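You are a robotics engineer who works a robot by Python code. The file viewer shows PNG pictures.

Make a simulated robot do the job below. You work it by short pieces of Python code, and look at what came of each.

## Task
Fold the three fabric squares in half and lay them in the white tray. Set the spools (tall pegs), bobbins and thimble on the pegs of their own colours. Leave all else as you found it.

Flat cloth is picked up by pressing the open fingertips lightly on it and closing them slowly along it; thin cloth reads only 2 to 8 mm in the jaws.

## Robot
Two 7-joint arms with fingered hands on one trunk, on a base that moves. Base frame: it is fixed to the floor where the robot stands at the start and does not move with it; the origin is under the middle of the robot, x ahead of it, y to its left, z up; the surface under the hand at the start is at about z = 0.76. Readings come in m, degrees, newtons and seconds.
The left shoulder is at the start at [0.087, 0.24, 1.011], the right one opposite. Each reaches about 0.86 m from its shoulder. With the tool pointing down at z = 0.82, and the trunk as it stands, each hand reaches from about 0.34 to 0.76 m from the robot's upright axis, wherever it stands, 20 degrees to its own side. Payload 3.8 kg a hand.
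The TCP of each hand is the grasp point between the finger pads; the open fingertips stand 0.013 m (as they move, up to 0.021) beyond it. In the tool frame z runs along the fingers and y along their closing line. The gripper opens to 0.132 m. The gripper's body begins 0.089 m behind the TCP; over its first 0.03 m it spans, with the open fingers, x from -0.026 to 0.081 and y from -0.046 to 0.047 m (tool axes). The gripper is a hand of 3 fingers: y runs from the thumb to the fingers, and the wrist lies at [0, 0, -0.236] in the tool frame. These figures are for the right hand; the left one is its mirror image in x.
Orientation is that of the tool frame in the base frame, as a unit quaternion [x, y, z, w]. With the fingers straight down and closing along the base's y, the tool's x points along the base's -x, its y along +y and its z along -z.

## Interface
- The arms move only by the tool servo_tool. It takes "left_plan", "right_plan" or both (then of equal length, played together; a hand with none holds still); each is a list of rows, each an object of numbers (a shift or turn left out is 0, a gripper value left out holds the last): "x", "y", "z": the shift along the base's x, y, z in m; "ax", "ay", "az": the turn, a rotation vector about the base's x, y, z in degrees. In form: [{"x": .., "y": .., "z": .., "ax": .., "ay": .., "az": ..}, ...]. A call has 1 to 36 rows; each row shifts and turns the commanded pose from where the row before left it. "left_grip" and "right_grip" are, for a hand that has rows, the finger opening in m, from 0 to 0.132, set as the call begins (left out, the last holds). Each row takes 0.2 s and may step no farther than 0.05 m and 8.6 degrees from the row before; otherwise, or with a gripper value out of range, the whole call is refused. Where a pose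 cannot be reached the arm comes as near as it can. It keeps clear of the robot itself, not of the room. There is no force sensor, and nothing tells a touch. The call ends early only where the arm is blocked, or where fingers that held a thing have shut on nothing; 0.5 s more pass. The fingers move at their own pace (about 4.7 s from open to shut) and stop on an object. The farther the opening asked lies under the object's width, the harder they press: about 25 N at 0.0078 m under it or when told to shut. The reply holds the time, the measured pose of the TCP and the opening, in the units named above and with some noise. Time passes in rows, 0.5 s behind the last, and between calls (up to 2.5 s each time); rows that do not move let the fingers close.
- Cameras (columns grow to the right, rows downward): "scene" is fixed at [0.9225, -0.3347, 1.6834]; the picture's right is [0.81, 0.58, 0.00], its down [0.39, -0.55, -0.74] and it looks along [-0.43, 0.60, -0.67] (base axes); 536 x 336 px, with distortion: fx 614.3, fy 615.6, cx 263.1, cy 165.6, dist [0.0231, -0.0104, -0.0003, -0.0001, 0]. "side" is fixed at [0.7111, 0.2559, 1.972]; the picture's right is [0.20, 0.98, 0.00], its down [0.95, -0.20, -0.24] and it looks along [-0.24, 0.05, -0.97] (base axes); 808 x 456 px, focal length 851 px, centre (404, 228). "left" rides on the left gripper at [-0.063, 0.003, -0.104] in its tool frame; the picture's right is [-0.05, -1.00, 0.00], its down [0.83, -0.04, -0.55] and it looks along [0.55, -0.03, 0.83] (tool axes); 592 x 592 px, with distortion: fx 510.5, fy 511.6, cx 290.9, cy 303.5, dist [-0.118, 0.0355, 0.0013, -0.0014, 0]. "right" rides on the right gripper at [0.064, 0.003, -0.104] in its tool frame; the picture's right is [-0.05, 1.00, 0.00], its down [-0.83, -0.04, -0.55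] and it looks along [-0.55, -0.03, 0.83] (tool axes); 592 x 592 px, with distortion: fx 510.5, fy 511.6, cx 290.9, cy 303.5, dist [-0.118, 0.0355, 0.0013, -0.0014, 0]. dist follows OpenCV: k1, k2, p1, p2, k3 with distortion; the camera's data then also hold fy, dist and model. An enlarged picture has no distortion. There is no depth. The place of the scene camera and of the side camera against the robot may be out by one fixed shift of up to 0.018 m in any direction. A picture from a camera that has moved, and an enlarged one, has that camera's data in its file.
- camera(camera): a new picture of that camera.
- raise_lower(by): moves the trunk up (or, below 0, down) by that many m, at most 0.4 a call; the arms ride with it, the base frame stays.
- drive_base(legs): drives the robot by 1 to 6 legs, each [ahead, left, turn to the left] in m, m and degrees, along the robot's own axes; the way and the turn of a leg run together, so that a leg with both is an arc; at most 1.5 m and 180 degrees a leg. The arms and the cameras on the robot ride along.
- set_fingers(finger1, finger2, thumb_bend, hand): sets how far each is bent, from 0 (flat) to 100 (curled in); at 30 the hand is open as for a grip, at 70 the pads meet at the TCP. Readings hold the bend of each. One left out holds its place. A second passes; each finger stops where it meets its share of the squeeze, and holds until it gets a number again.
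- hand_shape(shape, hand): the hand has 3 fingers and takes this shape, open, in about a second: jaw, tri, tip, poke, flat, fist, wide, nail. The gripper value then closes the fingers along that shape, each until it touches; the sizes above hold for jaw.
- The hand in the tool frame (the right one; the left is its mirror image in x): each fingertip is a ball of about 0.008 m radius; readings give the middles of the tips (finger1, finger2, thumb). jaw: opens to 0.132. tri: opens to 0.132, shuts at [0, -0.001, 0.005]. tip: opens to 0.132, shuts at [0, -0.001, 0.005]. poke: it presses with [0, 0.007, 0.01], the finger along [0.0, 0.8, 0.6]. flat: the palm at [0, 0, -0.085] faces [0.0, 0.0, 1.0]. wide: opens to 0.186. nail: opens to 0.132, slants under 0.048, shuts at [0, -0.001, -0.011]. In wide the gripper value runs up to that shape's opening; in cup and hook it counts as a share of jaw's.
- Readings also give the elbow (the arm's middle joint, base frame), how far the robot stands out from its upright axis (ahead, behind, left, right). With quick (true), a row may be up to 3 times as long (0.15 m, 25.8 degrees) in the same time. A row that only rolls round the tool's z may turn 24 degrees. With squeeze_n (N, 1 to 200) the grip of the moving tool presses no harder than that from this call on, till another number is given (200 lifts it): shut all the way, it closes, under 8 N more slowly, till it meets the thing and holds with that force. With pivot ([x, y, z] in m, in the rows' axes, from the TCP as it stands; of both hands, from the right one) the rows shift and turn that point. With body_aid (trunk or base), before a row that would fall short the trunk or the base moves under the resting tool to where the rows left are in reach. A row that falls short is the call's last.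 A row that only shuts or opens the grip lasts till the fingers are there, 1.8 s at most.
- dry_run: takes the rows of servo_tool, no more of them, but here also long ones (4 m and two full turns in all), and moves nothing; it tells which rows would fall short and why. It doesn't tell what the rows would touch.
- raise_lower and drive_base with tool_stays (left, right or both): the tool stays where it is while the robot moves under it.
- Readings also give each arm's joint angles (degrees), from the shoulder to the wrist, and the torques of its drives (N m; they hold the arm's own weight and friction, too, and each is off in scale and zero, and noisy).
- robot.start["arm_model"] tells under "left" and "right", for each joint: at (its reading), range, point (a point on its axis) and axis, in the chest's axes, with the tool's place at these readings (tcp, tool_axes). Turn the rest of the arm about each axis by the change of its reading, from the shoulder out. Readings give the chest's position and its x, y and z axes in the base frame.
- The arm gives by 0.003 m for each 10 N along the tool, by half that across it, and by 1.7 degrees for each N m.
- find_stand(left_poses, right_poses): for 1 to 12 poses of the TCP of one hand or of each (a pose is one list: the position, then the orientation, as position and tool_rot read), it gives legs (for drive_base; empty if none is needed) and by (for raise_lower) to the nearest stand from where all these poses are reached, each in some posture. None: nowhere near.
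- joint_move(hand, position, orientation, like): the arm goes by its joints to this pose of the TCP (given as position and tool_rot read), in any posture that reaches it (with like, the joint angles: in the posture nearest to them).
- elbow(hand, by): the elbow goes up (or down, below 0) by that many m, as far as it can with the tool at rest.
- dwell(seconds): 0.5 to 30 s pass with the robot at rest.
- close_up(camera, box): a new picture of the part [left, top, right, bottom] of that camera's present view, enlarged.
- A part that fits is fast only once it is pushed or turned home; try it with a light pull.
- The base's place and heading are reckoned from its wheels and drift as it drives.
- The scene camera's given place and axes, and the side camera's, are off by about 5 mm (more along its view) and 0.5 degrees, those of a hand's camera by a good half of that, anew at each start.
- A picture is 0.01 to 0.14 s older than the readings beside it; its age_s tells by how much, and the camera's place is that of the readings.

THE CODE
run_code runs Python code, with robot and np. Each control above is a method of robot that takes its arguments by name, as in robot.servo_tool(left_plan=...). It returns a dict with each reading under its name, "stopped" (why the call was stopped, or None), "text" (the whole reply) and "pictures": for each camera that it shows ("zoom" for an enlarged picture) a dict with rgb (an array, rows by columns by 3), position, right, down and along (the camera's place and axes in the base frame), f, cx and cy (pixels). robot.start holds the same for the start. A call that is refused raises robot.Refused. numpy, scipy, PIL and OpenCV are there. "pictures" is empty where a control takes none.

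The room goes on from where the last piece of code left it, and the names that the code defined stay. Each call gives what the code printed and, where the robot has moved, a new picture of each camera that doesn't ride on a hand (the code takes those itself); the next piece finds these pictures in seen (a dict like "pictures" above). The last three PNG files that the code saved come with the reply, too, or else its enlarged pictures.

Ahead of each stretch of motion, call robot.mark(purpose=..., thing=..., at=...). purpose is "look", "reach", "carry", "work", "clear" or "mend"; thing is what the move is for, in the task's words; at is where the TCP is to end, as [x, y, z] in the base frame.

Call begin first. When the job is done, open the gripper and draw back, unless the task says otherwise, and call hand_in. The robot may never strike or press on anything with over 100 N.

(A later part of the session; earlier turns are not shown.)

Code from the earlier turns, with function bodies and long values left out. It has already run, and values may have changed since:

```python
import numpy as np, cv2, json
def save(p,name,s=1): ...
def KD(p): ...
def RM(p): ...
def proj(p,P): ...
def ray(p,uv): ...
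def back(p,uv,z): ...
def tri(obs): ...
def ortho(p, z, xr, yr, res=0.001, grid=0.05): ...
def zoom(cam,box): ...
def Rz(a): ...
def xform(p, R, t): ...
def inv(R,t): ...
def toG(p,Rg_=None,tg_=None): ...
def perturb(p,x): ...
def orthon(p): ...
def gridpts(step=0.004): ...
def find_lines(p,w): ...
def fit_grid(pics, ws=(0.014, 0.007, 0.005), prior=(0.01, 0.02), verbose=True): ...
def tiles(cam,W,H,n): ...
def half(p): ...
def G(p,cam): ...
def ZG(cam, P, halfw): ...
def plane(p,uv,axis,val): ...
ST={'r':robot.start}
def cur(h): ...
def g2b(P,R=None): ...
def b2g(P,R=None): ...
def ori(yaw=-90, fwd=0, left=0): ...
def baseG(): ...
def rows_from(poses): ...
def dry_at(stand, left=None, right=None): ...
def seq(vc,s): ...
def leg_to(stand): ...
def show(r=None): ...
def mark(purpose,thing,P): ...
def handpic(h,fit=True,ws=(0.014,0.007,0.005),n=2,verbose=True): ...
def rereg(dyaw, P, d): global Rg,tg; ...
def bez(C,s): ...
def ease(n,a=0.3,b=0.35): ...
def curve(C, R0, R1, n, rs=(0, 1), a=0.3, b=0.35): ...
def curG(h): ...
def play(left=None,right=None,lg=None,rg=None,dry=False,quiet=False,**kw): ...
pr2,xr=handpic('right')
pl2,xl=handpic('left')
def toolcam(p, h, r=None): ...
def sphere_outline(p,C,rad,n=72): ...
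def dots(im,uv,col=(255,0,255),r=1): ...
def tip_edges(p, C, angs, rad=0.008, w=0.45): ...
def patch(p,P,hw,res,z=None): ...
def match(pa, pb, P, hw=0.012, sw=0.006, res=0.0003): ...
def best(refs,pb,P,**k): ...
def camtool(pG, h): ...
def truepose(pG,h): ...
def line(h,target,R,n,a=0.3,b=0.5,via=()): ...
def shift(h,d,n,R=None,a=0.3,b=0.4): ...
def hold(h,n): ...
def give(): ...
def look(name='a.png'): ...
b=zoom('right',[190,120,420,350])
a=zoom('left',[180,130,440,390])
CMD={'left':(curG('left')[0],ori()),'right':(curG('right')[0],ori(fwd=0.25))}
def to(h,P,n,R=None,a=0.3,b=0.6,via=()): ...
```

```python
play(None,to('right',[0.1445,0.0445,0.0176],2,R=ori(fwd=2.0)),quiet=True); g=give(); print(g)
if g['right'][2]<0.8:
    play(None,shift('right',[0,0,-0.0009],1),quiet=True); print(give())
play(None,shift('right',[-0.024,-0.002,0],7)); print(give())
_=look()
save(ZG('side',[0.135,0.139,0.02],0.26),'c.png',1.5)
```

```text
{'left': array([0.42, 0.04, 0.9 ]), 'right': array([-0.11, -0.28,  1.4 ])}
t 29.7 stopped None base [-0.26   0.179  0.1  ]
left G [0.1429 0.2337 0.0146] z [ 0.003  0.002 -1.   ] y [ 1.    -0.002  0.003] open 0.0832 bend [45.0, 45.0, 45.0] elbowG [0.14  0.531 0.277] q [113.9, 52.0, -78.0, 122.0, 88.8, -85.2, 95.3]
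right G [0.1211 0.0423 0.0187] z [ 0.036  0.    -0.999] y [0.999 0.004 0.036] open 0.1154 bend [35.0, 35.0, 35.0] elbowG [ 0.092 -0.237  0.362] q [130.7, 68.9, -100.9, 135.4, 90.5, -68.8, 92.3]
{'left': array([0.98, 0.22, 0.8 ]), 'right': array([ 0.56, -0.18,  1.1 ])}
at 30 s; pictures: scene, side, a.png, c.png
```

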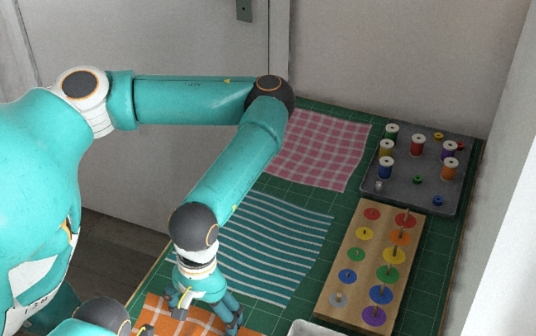

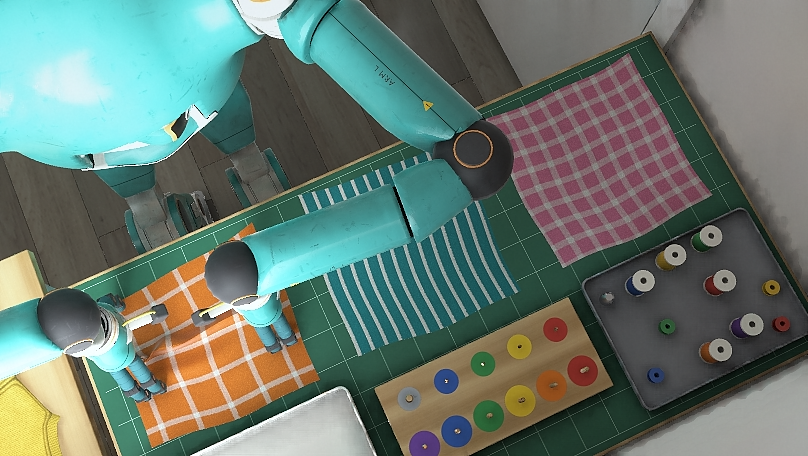

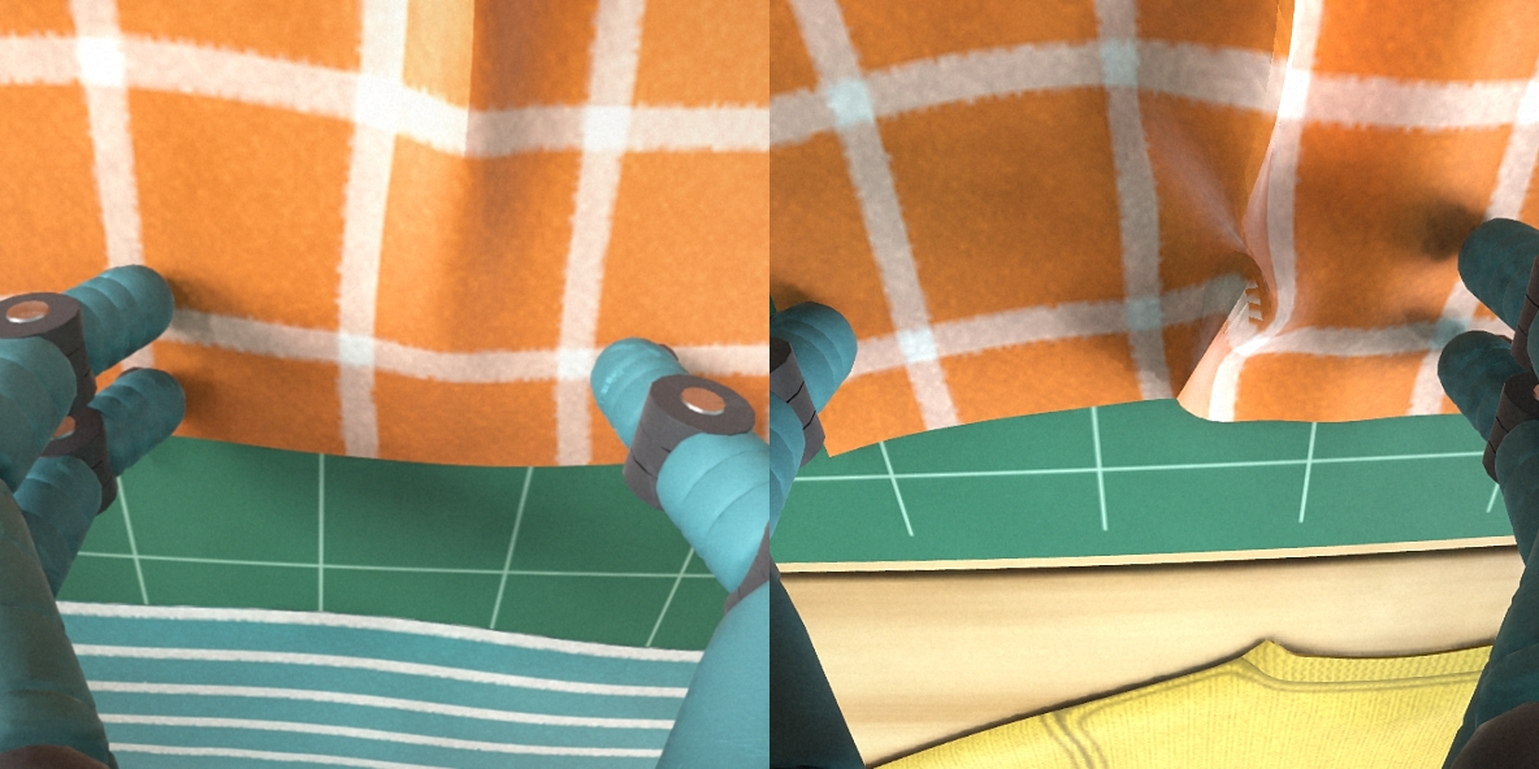

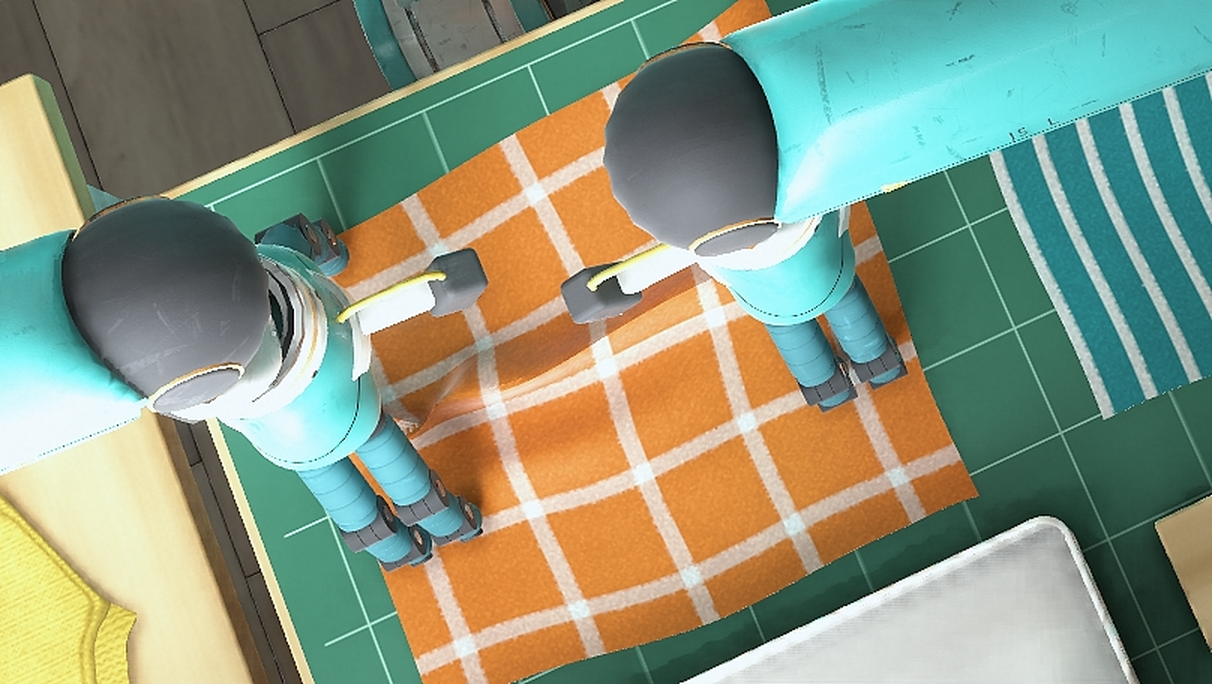

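```python
def gridpts2(step=0.002):
    P=[];N=[]
    for u in np.arange(0,0.501,0.05):
        for v in np.arange(-0.017,0.917,step):
            if abs((v+0.025)%0.05-0.025)>0.004: P.append([u,v,0]);N.append([1,0,0])
    for v in np.arange(0,0.901,0.05):
        for u in np.arange(0.0,0.5,step):
            if abs((u+0.025)%0.05-0.025)>0.006: P.append([u,v,0]);N.append([0,1,0])
    return np.array(P,float),np.array(N,float)
GP,GN=gridpts2()
XH={'left':xl.copy(),'right':xr.copy()}
def locate(h,ws=(0.005,0.003,0.003),prior=(0.004,0.003),verbose=True):
    p=robot.camera(camera=h)['pictures'][h]
    ps=[perturb(toG(half(q)),XH[h]) for q in tiles(h,592,592,2)]
    x=fit_grid(ps,ws=ws,prior=prior,verbose=verbose)
    pg=perturb(perturb(toG(half(p)),XH[h]),x)
    return pg,x
for h in ('left','right'):
    pg,x=locate(h); P,R=truepose(pg,h); print(h,P*1000,(P-curG(h)[0])*1000,R.as_matrix()[:,2])
    o=ST['r'][h+'_opening']/2+0.0082
    for C in ([0.012,o,0.005],[-0.012,o,0.005],[0,-o,0.004]): print('   ',(P+R.apply(C))*1000)
a=zoom('right',[0,200,130,330]); b=zoom('right',[460,150,592,350]); c=zoom('left',[430,230,560,360])
save(np.hstack([a['rgb'],b['rgb'],c['rgb']]),'a.png',0.9)
save(ZG('side',[0.06,0.04,0.01],0.08),'b.png',1.5)
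save(ZG('scene',[0.135,0.23,0.01],0.08),'c.png',2)
```

```text
n 139 med|r| mm 0.011 rot deg [-0.04 -0.03  0.07] shift mm [ 0.  -0.2 -0.1] sd [0.3 0.4 0.5]
left [135.7313 232.5203  13.9385] [-7.1477 -1.1967 -0.6615] [ 0.0027 -0.0099 -0.9999]
    [185.5405 244.4893   8.9557]
    [185.549  220.4905   9.193 ]
    [ 85.9424 232.4617   9.8032]
n 96 med|r| mm 0.005 rot deg [ 0.    0.28 -0.04] shift mm [ 0.2 -0.1  0.4] sd [0.5 0.5 0.4]
right [112.4572  40.8113  13.1867] [-8.6074 -1.5073 -5.5133] [ 0.0215  0.0017 -0.9998]
    [178.1826  54.2      9.6195]
    [178.687   30.2053   9.59  ]
    [46.6729 39.4351  7.7708]
at 30 s; pictures: a.png, b.png, c.png
```

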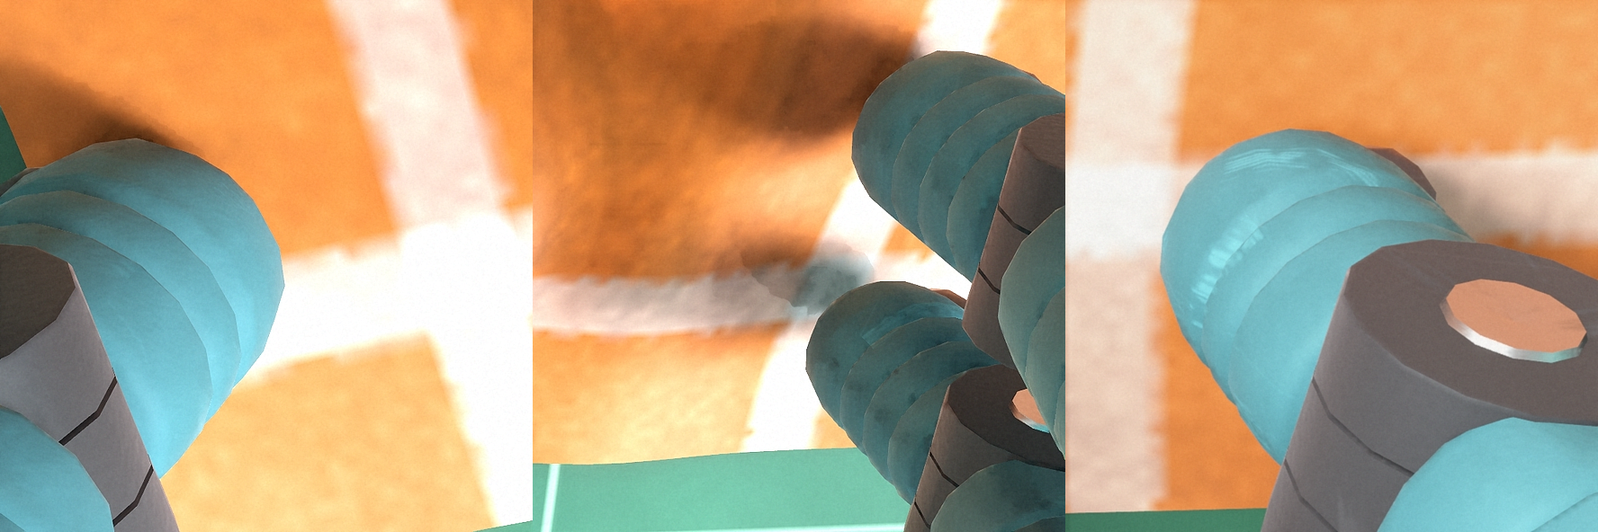

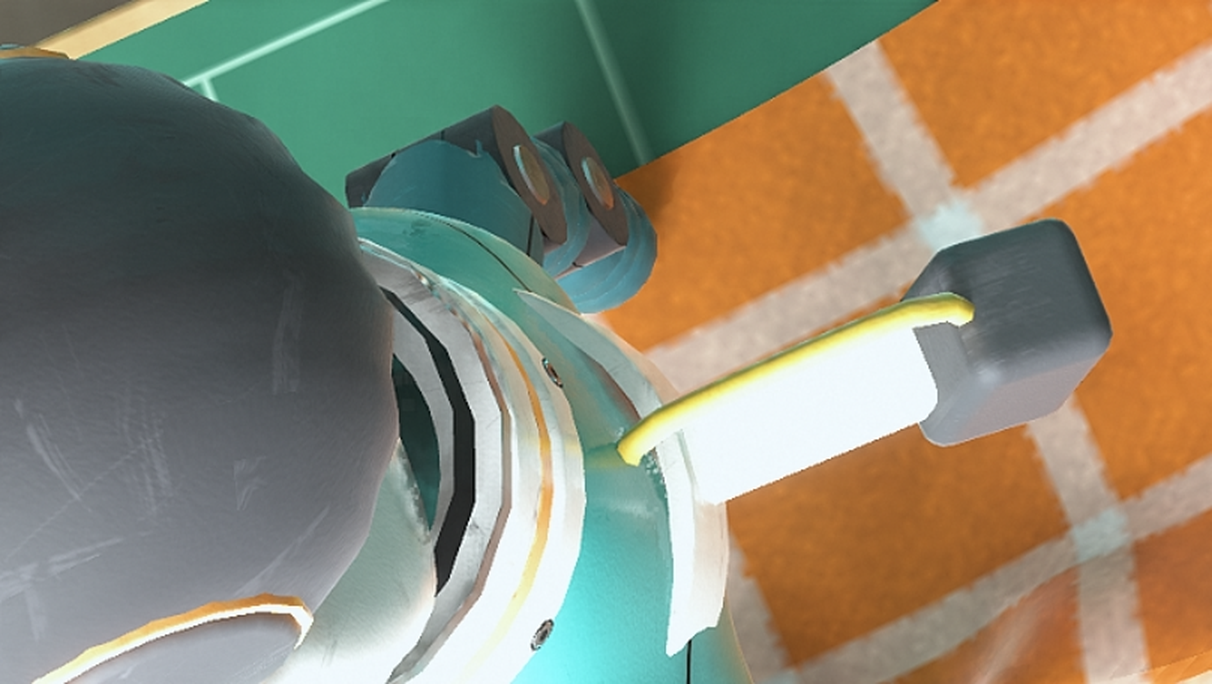

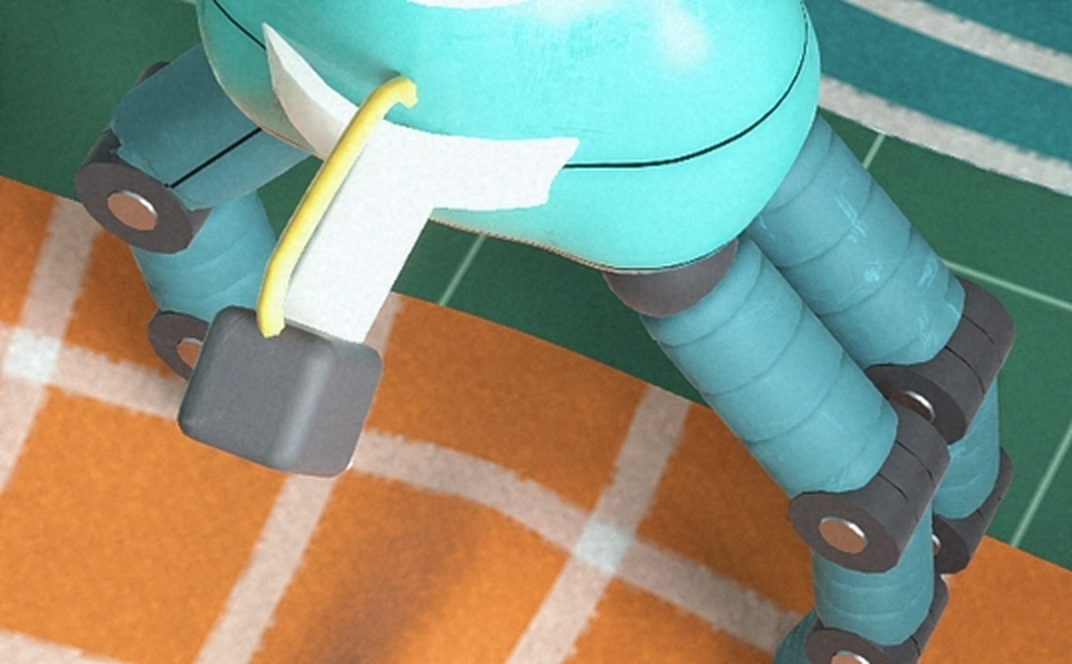

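```python
def handG(h):
    return locate(h,verbose=False)[0]
p_before=handG('left')
mark('mend','orange fabric square',[0.1345,0.233,0.0135])
t0=ST['r']['t']
play(hold('left',1),None,lg=0.063,squeeze_n=4); print(give()); print(ST['r']['left_fingertips'])
p_after=handG('left')
def pair(pa,pb,xr,yr,name,res=0.0003):
    save(np.hstack([ortho(pa,0.0007,xr,yr,res,0.02),ortho(pb,0.0007,xr,yr,res,0.02)]),name)
pair(p_before,p_after,(0.03,0.24),(0.14,0.31),'a.png')
print(truepose(p_after,'left')[0]*1000)
save(ZG('side',[0.135,0.139,0.02],0.26),'c.png',1.5)
```

```text
t 31.2 stopped None base [-0.26   0.179  0.1  ]
left G [0.1423 0.2333 0.0148] z [ 0.003  0.002 -1.   ] y [ 1.    -0.     0.003] open 0.0622 bend [52.0, 48.0, 52.0] elbowG [0.14  0.531 0.277] q [114.0, 51.9, -78.0, 122.0, 88.8, -85.2, 95.4]
right G [0.1212 0.0425 0.0188] z [ 0.036  0.    -0.999] y [0.999 0.006 0.036] open 0.1158 bend [35.0, 35.0, 35.0] elbowG [ 0.092 -0.237  0.362] q [130.7, 68.9, -100.9, 135.4, 90.5, -68.8, 92.3]
{'left': array([ 0.38, -0.16,  1.  ]), 'right': array([ 0.71, -0.01,  1.2 ])}
[[-0.0115, 0.0377, 0.005], [0.0126, 0.0446, 0.0055], [-0.0008, -0.038, 0.0041]]
[135.094  232.0986  14.2152]
at 32 s; pictures: scene, side, a.png, c.png
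```

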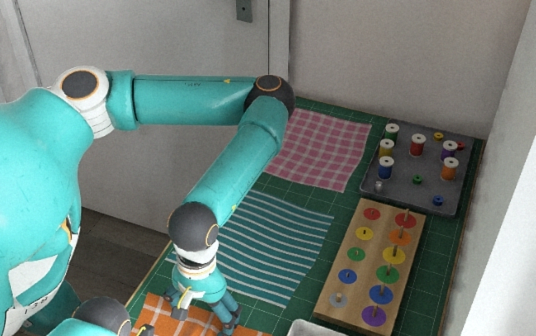

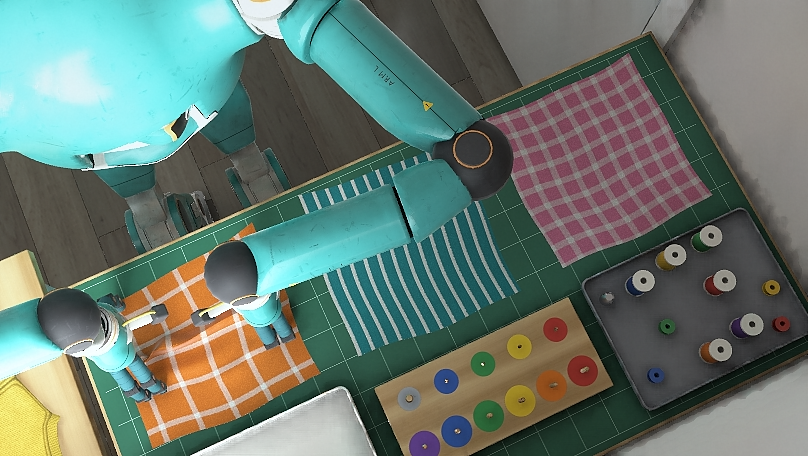

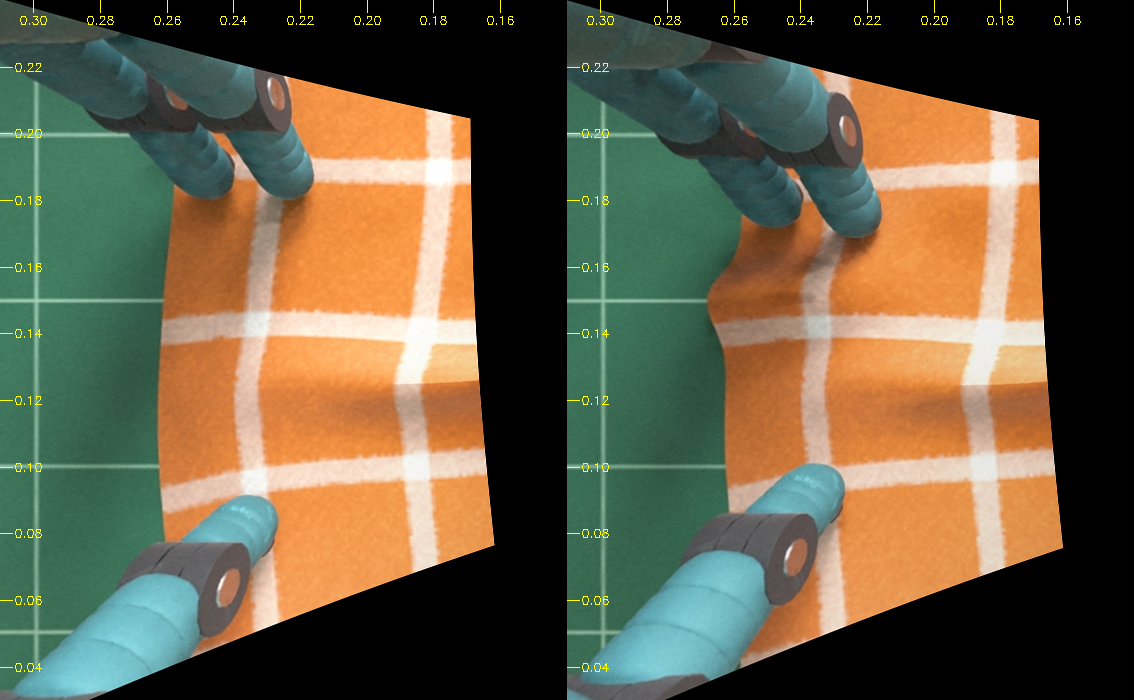

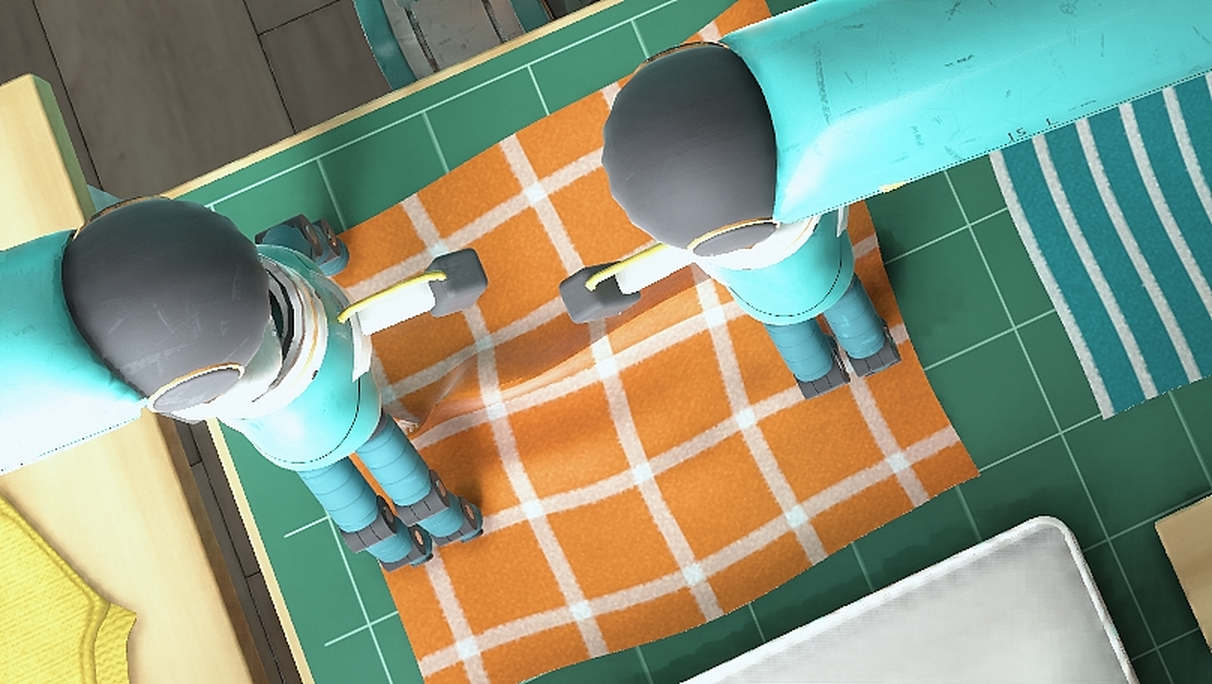

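```python
p_before=p_after
play(to('left',CMD['left'][0]+[0,0,-0.0015],2,R=ori(fwd=0.5,left=0.5)),None,quiet=True); print(give())
play(hold('left',1),None,lg=0.042,squeeze_n=14); print(give()); print(ST['r']['left_fingertips'])
p_after=handG('left')
pair(p_before,p_after,(0.03,0.24),(0.14,0.31),'a.png')
P,R=truepose(p_after,'left'); print(P*1000,R.as_matrix()[:,2])
save(ZG('scene',[0.135,0.23,0.01],0.1),'b.png',2)
save(ZG('side',[0.135,0.139,0.02],0.26),'c.png',1.5)
```

```text
{'left': array([ 0.96, -0.29,  2.  ]), 'right': array([0.51, 0.04, 1.3 ])}
t 34.8 stopped stopped in row 1 (left hand): the held thing left the tool; the commanded pose is now the measured one base [-0.26   0.179  0.1  ]
left G [0.1419 0.2333 0.0152] z [ 0.007  0.008 -1.   ] y [ 1.    -0.002  0.007] open 0.0443 bend [57.0, 57.0, 56.0] elbowG [0.14  0.529 0.278] q [114.1, 51.7, -78.1, 122.1, 88.7, -85.5, 95.8]
right G [0.121  0.0424 0.0192] z [ 0.036  0.    -0.999] y [0.999 0.004 0.036] open 0.1158 bend [35.0, 35.0, 35.0] elbowG [ 0.092 -0.237  0.362] q [130.8, 69.0, -100.8, 135.4, 90.6, -68.8, 92.3]
{'left': array([-0.03, -0.17,  2.9 ]), 'right': array([ 0.49, -0.06,  1.6 ])}
[[-0.012, 0.0303, 0.0047], [0.0125, 0.029, 0.0055], [-0.0006, -0.032, 0.0041]]
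[134.7265 232.031   14.5391] [ 0.0059 -0.0045 -1.    ]
at 35 s; pictures: scene, side, a.png, b.png, c.png
```

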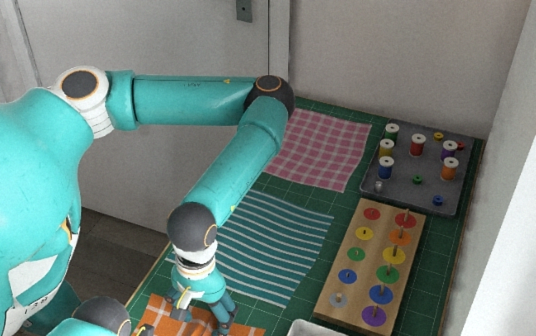

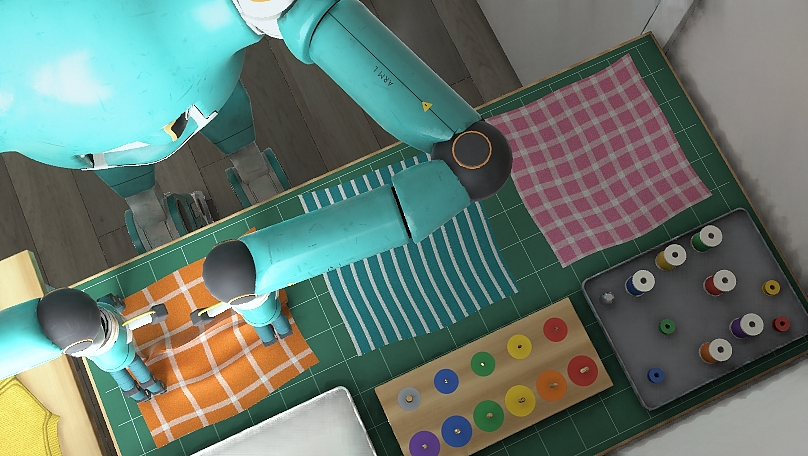

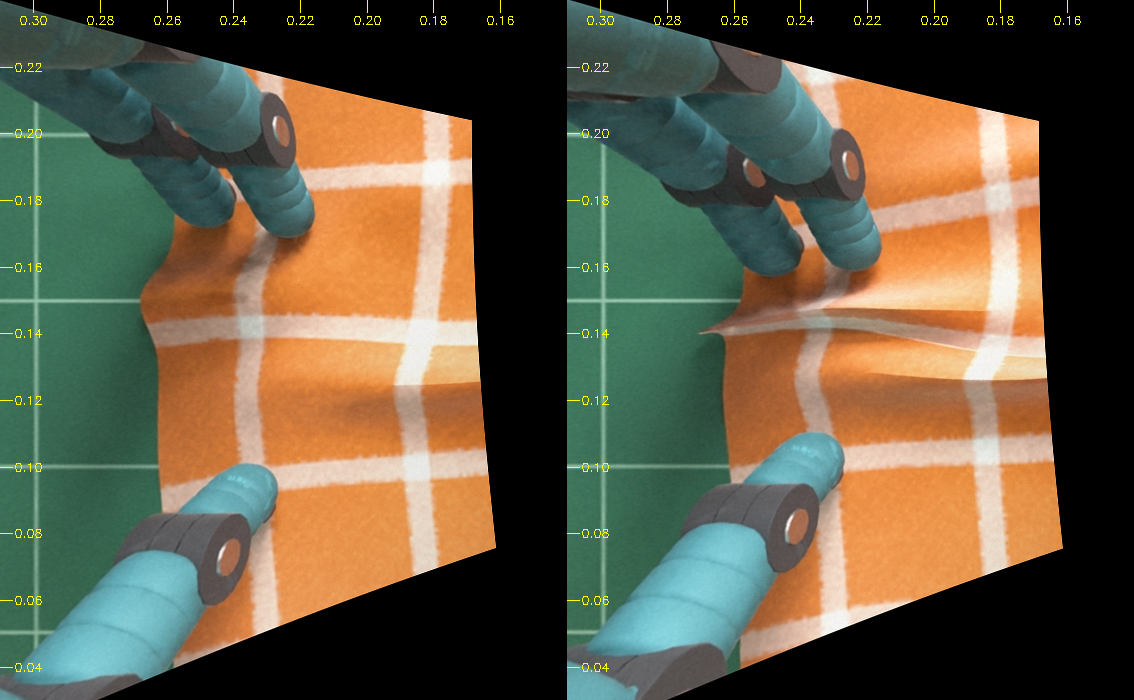

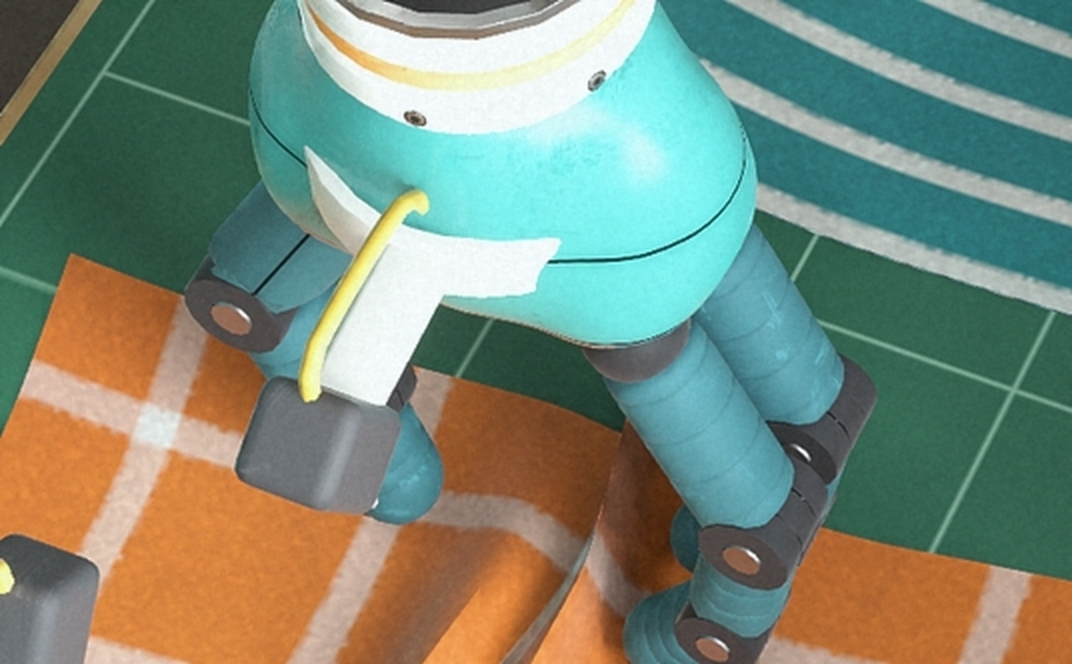

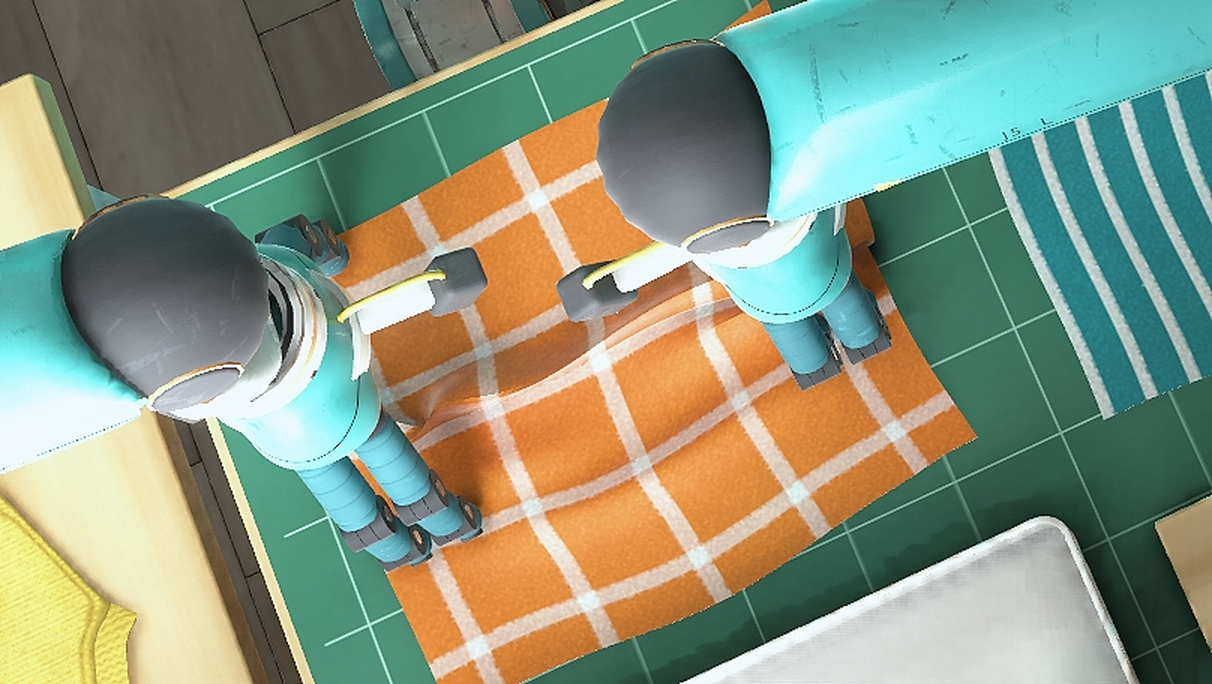

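```python
def forces():
    r=ST['r']; print('chest',r['chest position'],r['chest axes'][0],'tqL',r['left_joint torques'],'tqR',r['right_joint torques'])
forces()
CMD['left']=(np.array([0.1419,0.2333,0.0143]),ori(fwd=0.5,left=0.5))
p_before=p_after
play(shift('left',[0,0,-0.0012],1),None,quiet=True); print(give()); forces()
play(hold('left',1),None,lg=0.018,squeeze_n=14); print(give()); print(ST['r']['left_fingertips']); forces()
p_after=handG('left')
pair(p_before,p_after,(0.03,0.24),(0.14,0.31),'a.png')
P,R=truepose(p_after,'left'); print(P*1000,R.as_matrix()[:,2])
save(ZG('scene',[0.135,0.23,0.01],0.1),'b.png',2)
save(zoom('left',[170,130,430,390]),'c.png',1.4)
```

```text
chest [0.1549, -0.0297, 1.0242] [0.8351, 0.1939, -0.5148] tqL [12.59, 2.92, 5.15, -0.64, -0.04, 0.02, 0.0] tqR [11.79, 1.43, 4.26, -0.98, -0.11, -0.05, -0.1]
{'left': array([ 0.26, -0.03,  1.7 ]), 'right': array([ 0.49, -0.06,  1.4 ])}
chest [0.1549, -0.0297, 1.0242] [0.8351, 0.194, -0.5148] tqL [12.01, 2.6, 4.54, -0.26, -0.06, 0.18, 0.04] tqR [11.37, 1.4, 4.51, -1.03, -0.13, -0.04, -0.13]
t 36.5 stopped None base [-0.26   0.179  0.1  ]
left G [0.1414 0.2331 0.0138] z [ 0.007  0.008 -1.   ] y [ 1.    -0.002  0.007] open 0.0191 bend [67.0, 66.0, 65.0] elbowG [0.14  0.529 0.277] q [114.0, 51.6, -78.2, 122.1, 88.5, -85.4, 95.7]
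right G [0.1211 0.0424 0.0192] z [ 0.037  0.002 -0.999] y [0.999 0.004 0.037] open 0.115 bend [35.0, 35.0, 35.0] elbowG [ 0.092 -0.237  0.362] q [130.8, 69.0, -100.8, 135.4, 90.5, -68.8, 92.4]
{'left': array([-0.49, -0.17,  0.7 ]), 'right': array([ 0.59, -0.08,  1.6 ])}
[[-0.012, 0.0152, 0.005], [0.0121, 0.0157, 0.0042], [-0.0008, -0.0145, 0.0031]]
chest [0.1549, -0.0297, 1.0242] [0.835, 0.1939, -0.5149] tqL [12.78, 3.64, 5.4, -0.73, -0.08, 0.09, -0.02] tqR [11.56, 1.36, 4.32, -1.08, -0.13, -0.01, -0.1]
[134.7946 231.8723  12.8042] [ 0.0046 -0.0043 -1.    ]
at 37 s; pictures: scene, side, a.png, b.png, c.png
```

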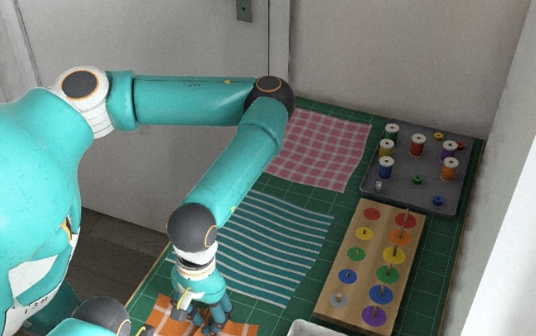

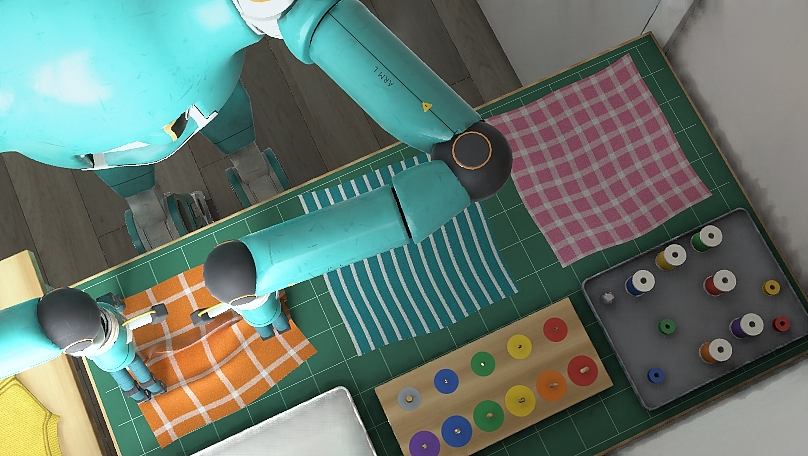

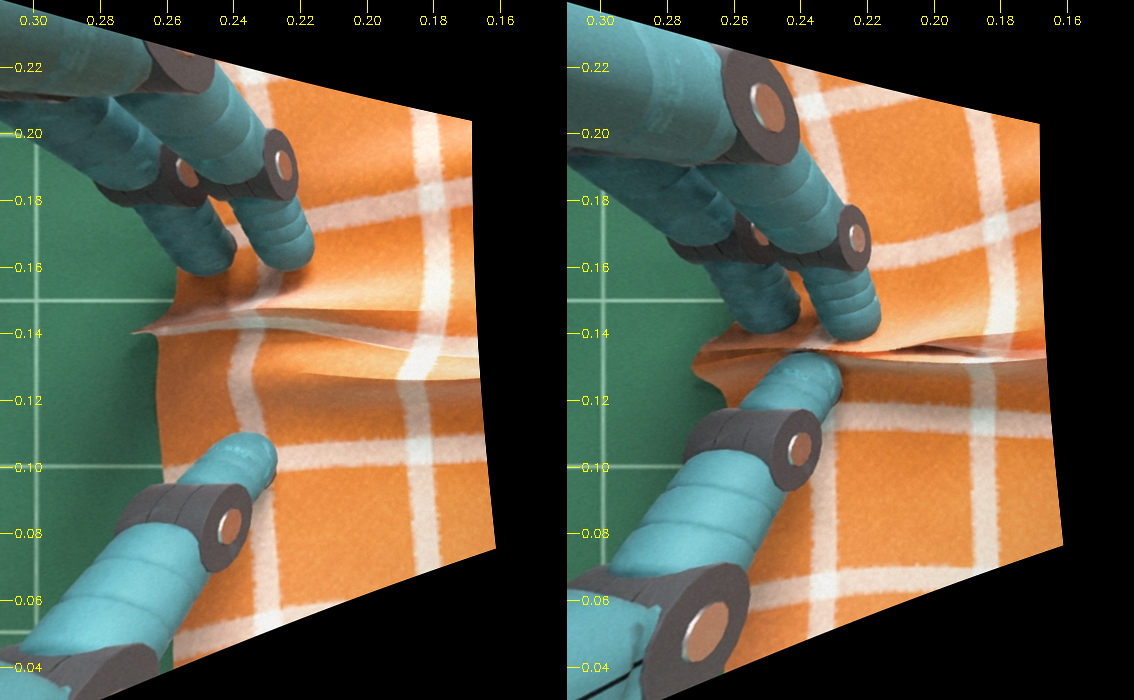

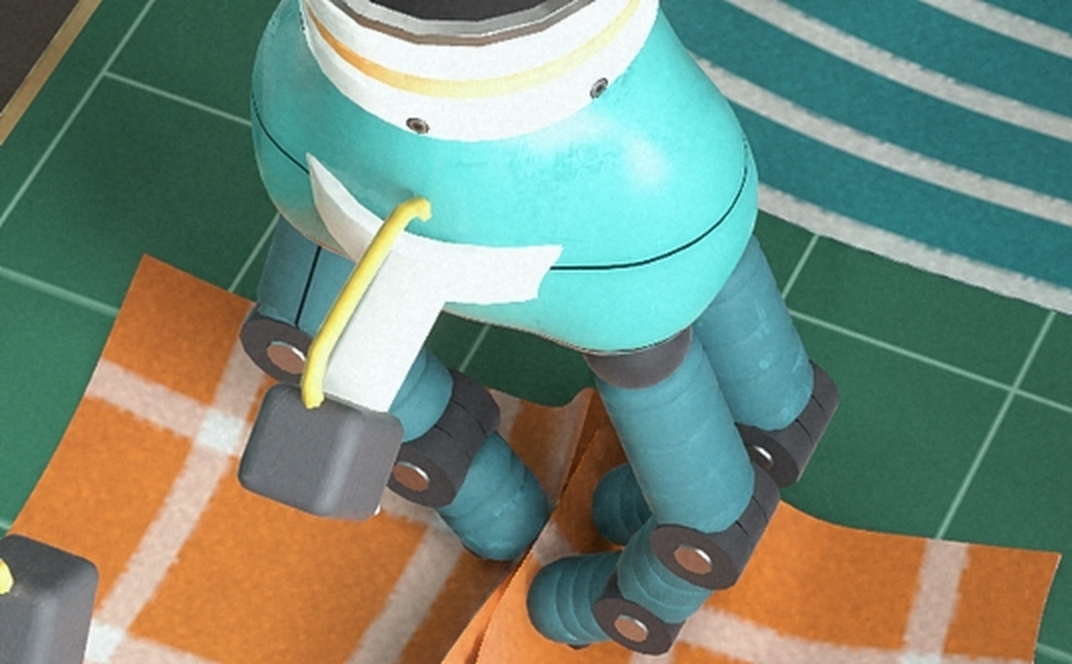

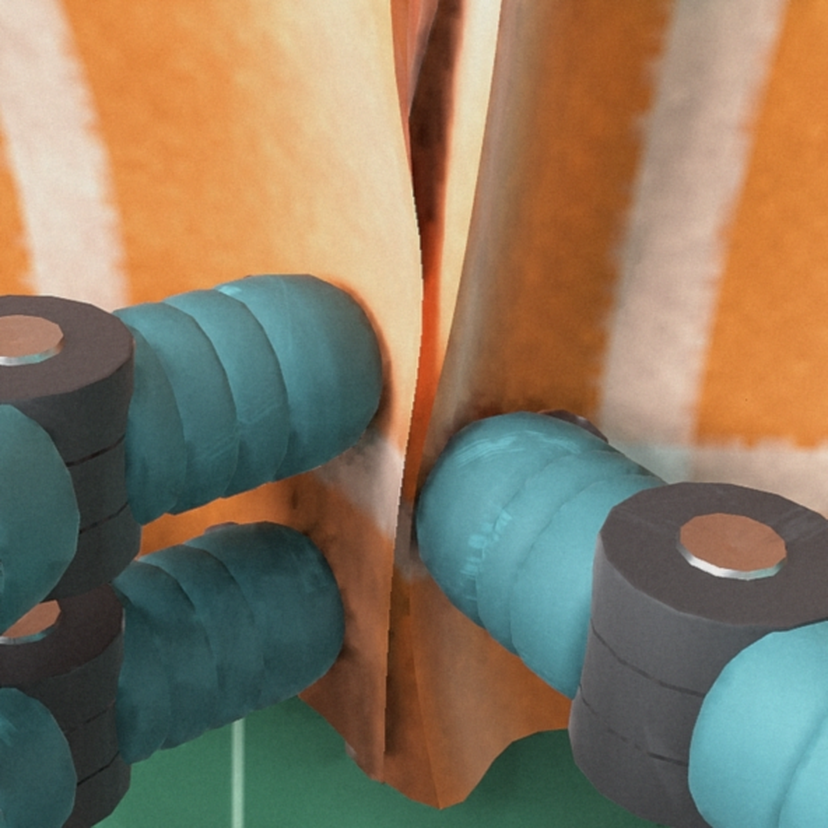

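```python
pR=handG('right')
save(np.hstack([ortho(pR,0.0007,(0.0,0.28),(-0.03,0.14),0.0003,0.02),ortho(ZG('side',[0.135,0.139,0.02],0.2),0.0007,(0.0,0.28),(-0.03,0.3),0.0003,0.02)]),'a.png')
save(zoom('right',[150,0,560,410]),'b.png',1.5)
```

```text
at 37 s; pictures: a.png, b.png
```

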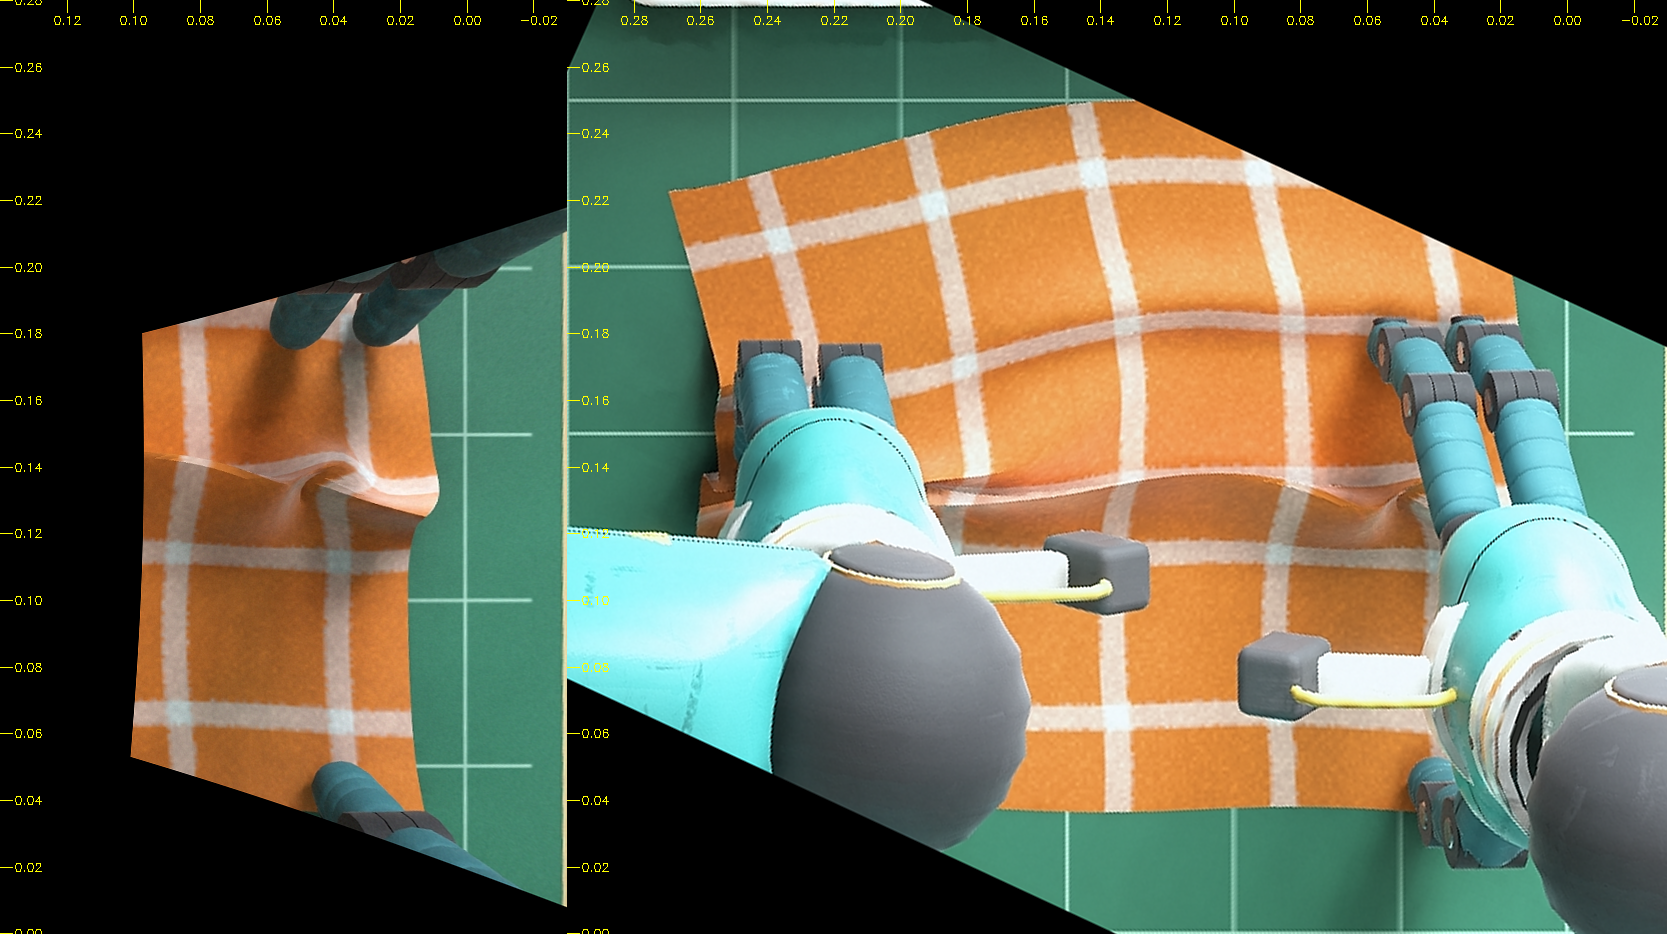

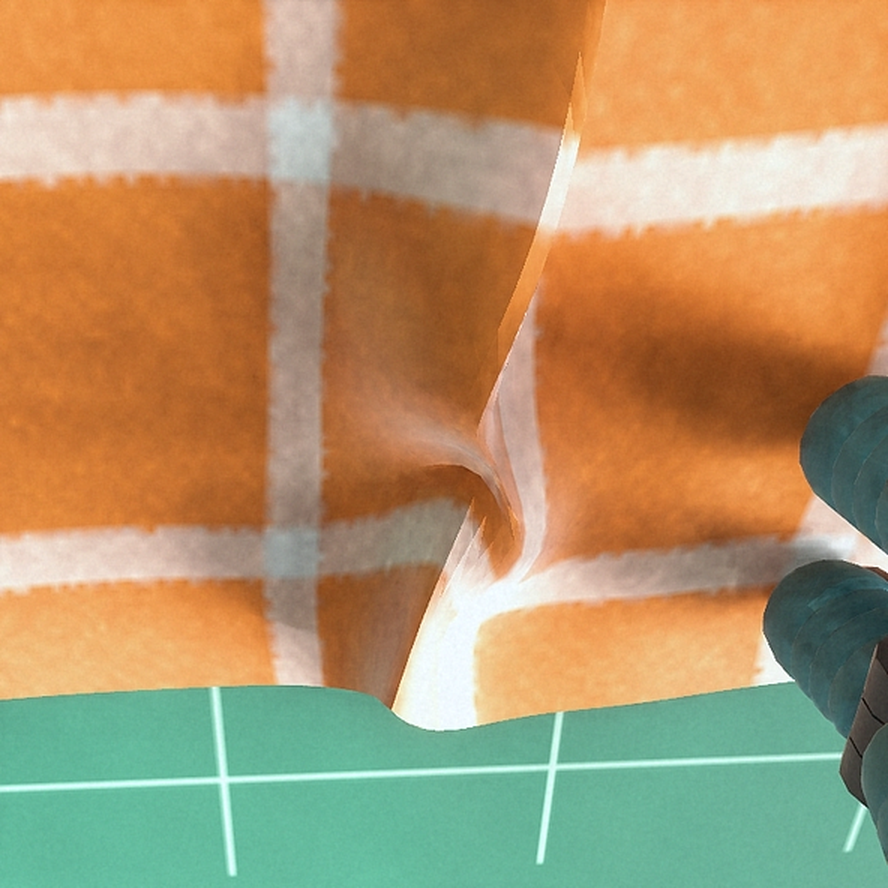

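```python
CMD['right']=(np.array([0.1206,0.0425,0.0180]),ori(fwd=2.0))
mark('mend','orange fabric square',[0.140,0.044,0.0125])
tR=np.array([0.140+0.0084,0.044+0.0015,0.0235])
play(None,to('right',CMD['right'][0]+[0.002,0,0.006],1,a=0.01,b=0.01),quiet=True)
play(None,to('right',tR,11,R=ori(fwd=0.6)),rg=0.05,quiet=True); print(give(),ST['r']['right_opening'])
CMD['right']=(CMD['right'][0]+[0,0,give()['right'][2]/1000],CMD['right'][1])
play(None,to('right',[tR[0],tR[1],0.0163],3),quiet=True); print(give(),ST['r']['right_opening']); forces()
p_before=handG('right'); print(truepose(p_before,'right')[0])
play(None,hold('right',1),rg=0.018,squeeze_n=14); print(give()); print(ST['r']['right_fingertips']); forces()
p_after=handG('right')
pair(p_before,p_after,(0.03,0.24),(-0.03,0.14),'a.png')
save(zoom('right',[170,110,430,370]),'c.png',1.4)
```

```text
{'left': array([-0.18, -0.14,  1.2 ]), 'right': array([ 0.05, -0.58,  0.5 ])} 0.0494
{'left': array([-0.37, -0.09,  0.9 ]), 'right': array([ 0.73, -0.32,  2.3 ])} 0.0494
chest [0.1547, -0.0298, 1.0243] [0.8352, 0.1939, -0.5146] tqL [12.16, 3.09, 4.94, -0.54, -0.12, 0.11, 0.0] tqR [11.1, 0.64, 3.81, -1.54, -0.16, 0.28, -0.08]
[0.1406 0.0438 0.0129]
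t 42.1 stopped None base [-0.26   0.179  0.1  ]
left G [0.1418 0.2334 0.014 ] z [ 0.006  0.005 -1.   ] y [ 1.    -0.002  0.006] open 0.0132 bend [67.0, 67.0, 66.0] elbowG [0.141 0.53  0.277] q [114.0, 51.7, -78.1, 122.0, 88.7, -85.4, 95.6]
right G [0.1483 0.0454 0.0168] z [ 0.007  0.001 -1.   ] y [1.    0.006 0.007] open 0.0149 bend [70.0, 71.0, 67.0] elbowG [ 0.097 -0.231  0.356] q [129.4, 67.4, -99.9, 128.3, 93.8, -69.4, 85.9]
{'left': array([-0.13,  0.06,  0.9 ]), 'right': array([-0.15, -0.12,  0.5 ])}
[[0.0124, 0.0104, 0.0032], [-0.0123, 0.0079, 0.0017], [0.0003, -0.0077, -0.0001]]
chest [0.1548, -0.0298, 1.0242] [0.8351, 0.194, -0.5147] tqL [12.23, 3.77, 4.95, -0.67, -0.2, -0.05, -0.02] tqR [12.97, 2.25, 4.86, -1.53, 0.01, -0.15, -0.13]
at 43 s; pictures: scene, side, a.png, c.png
```

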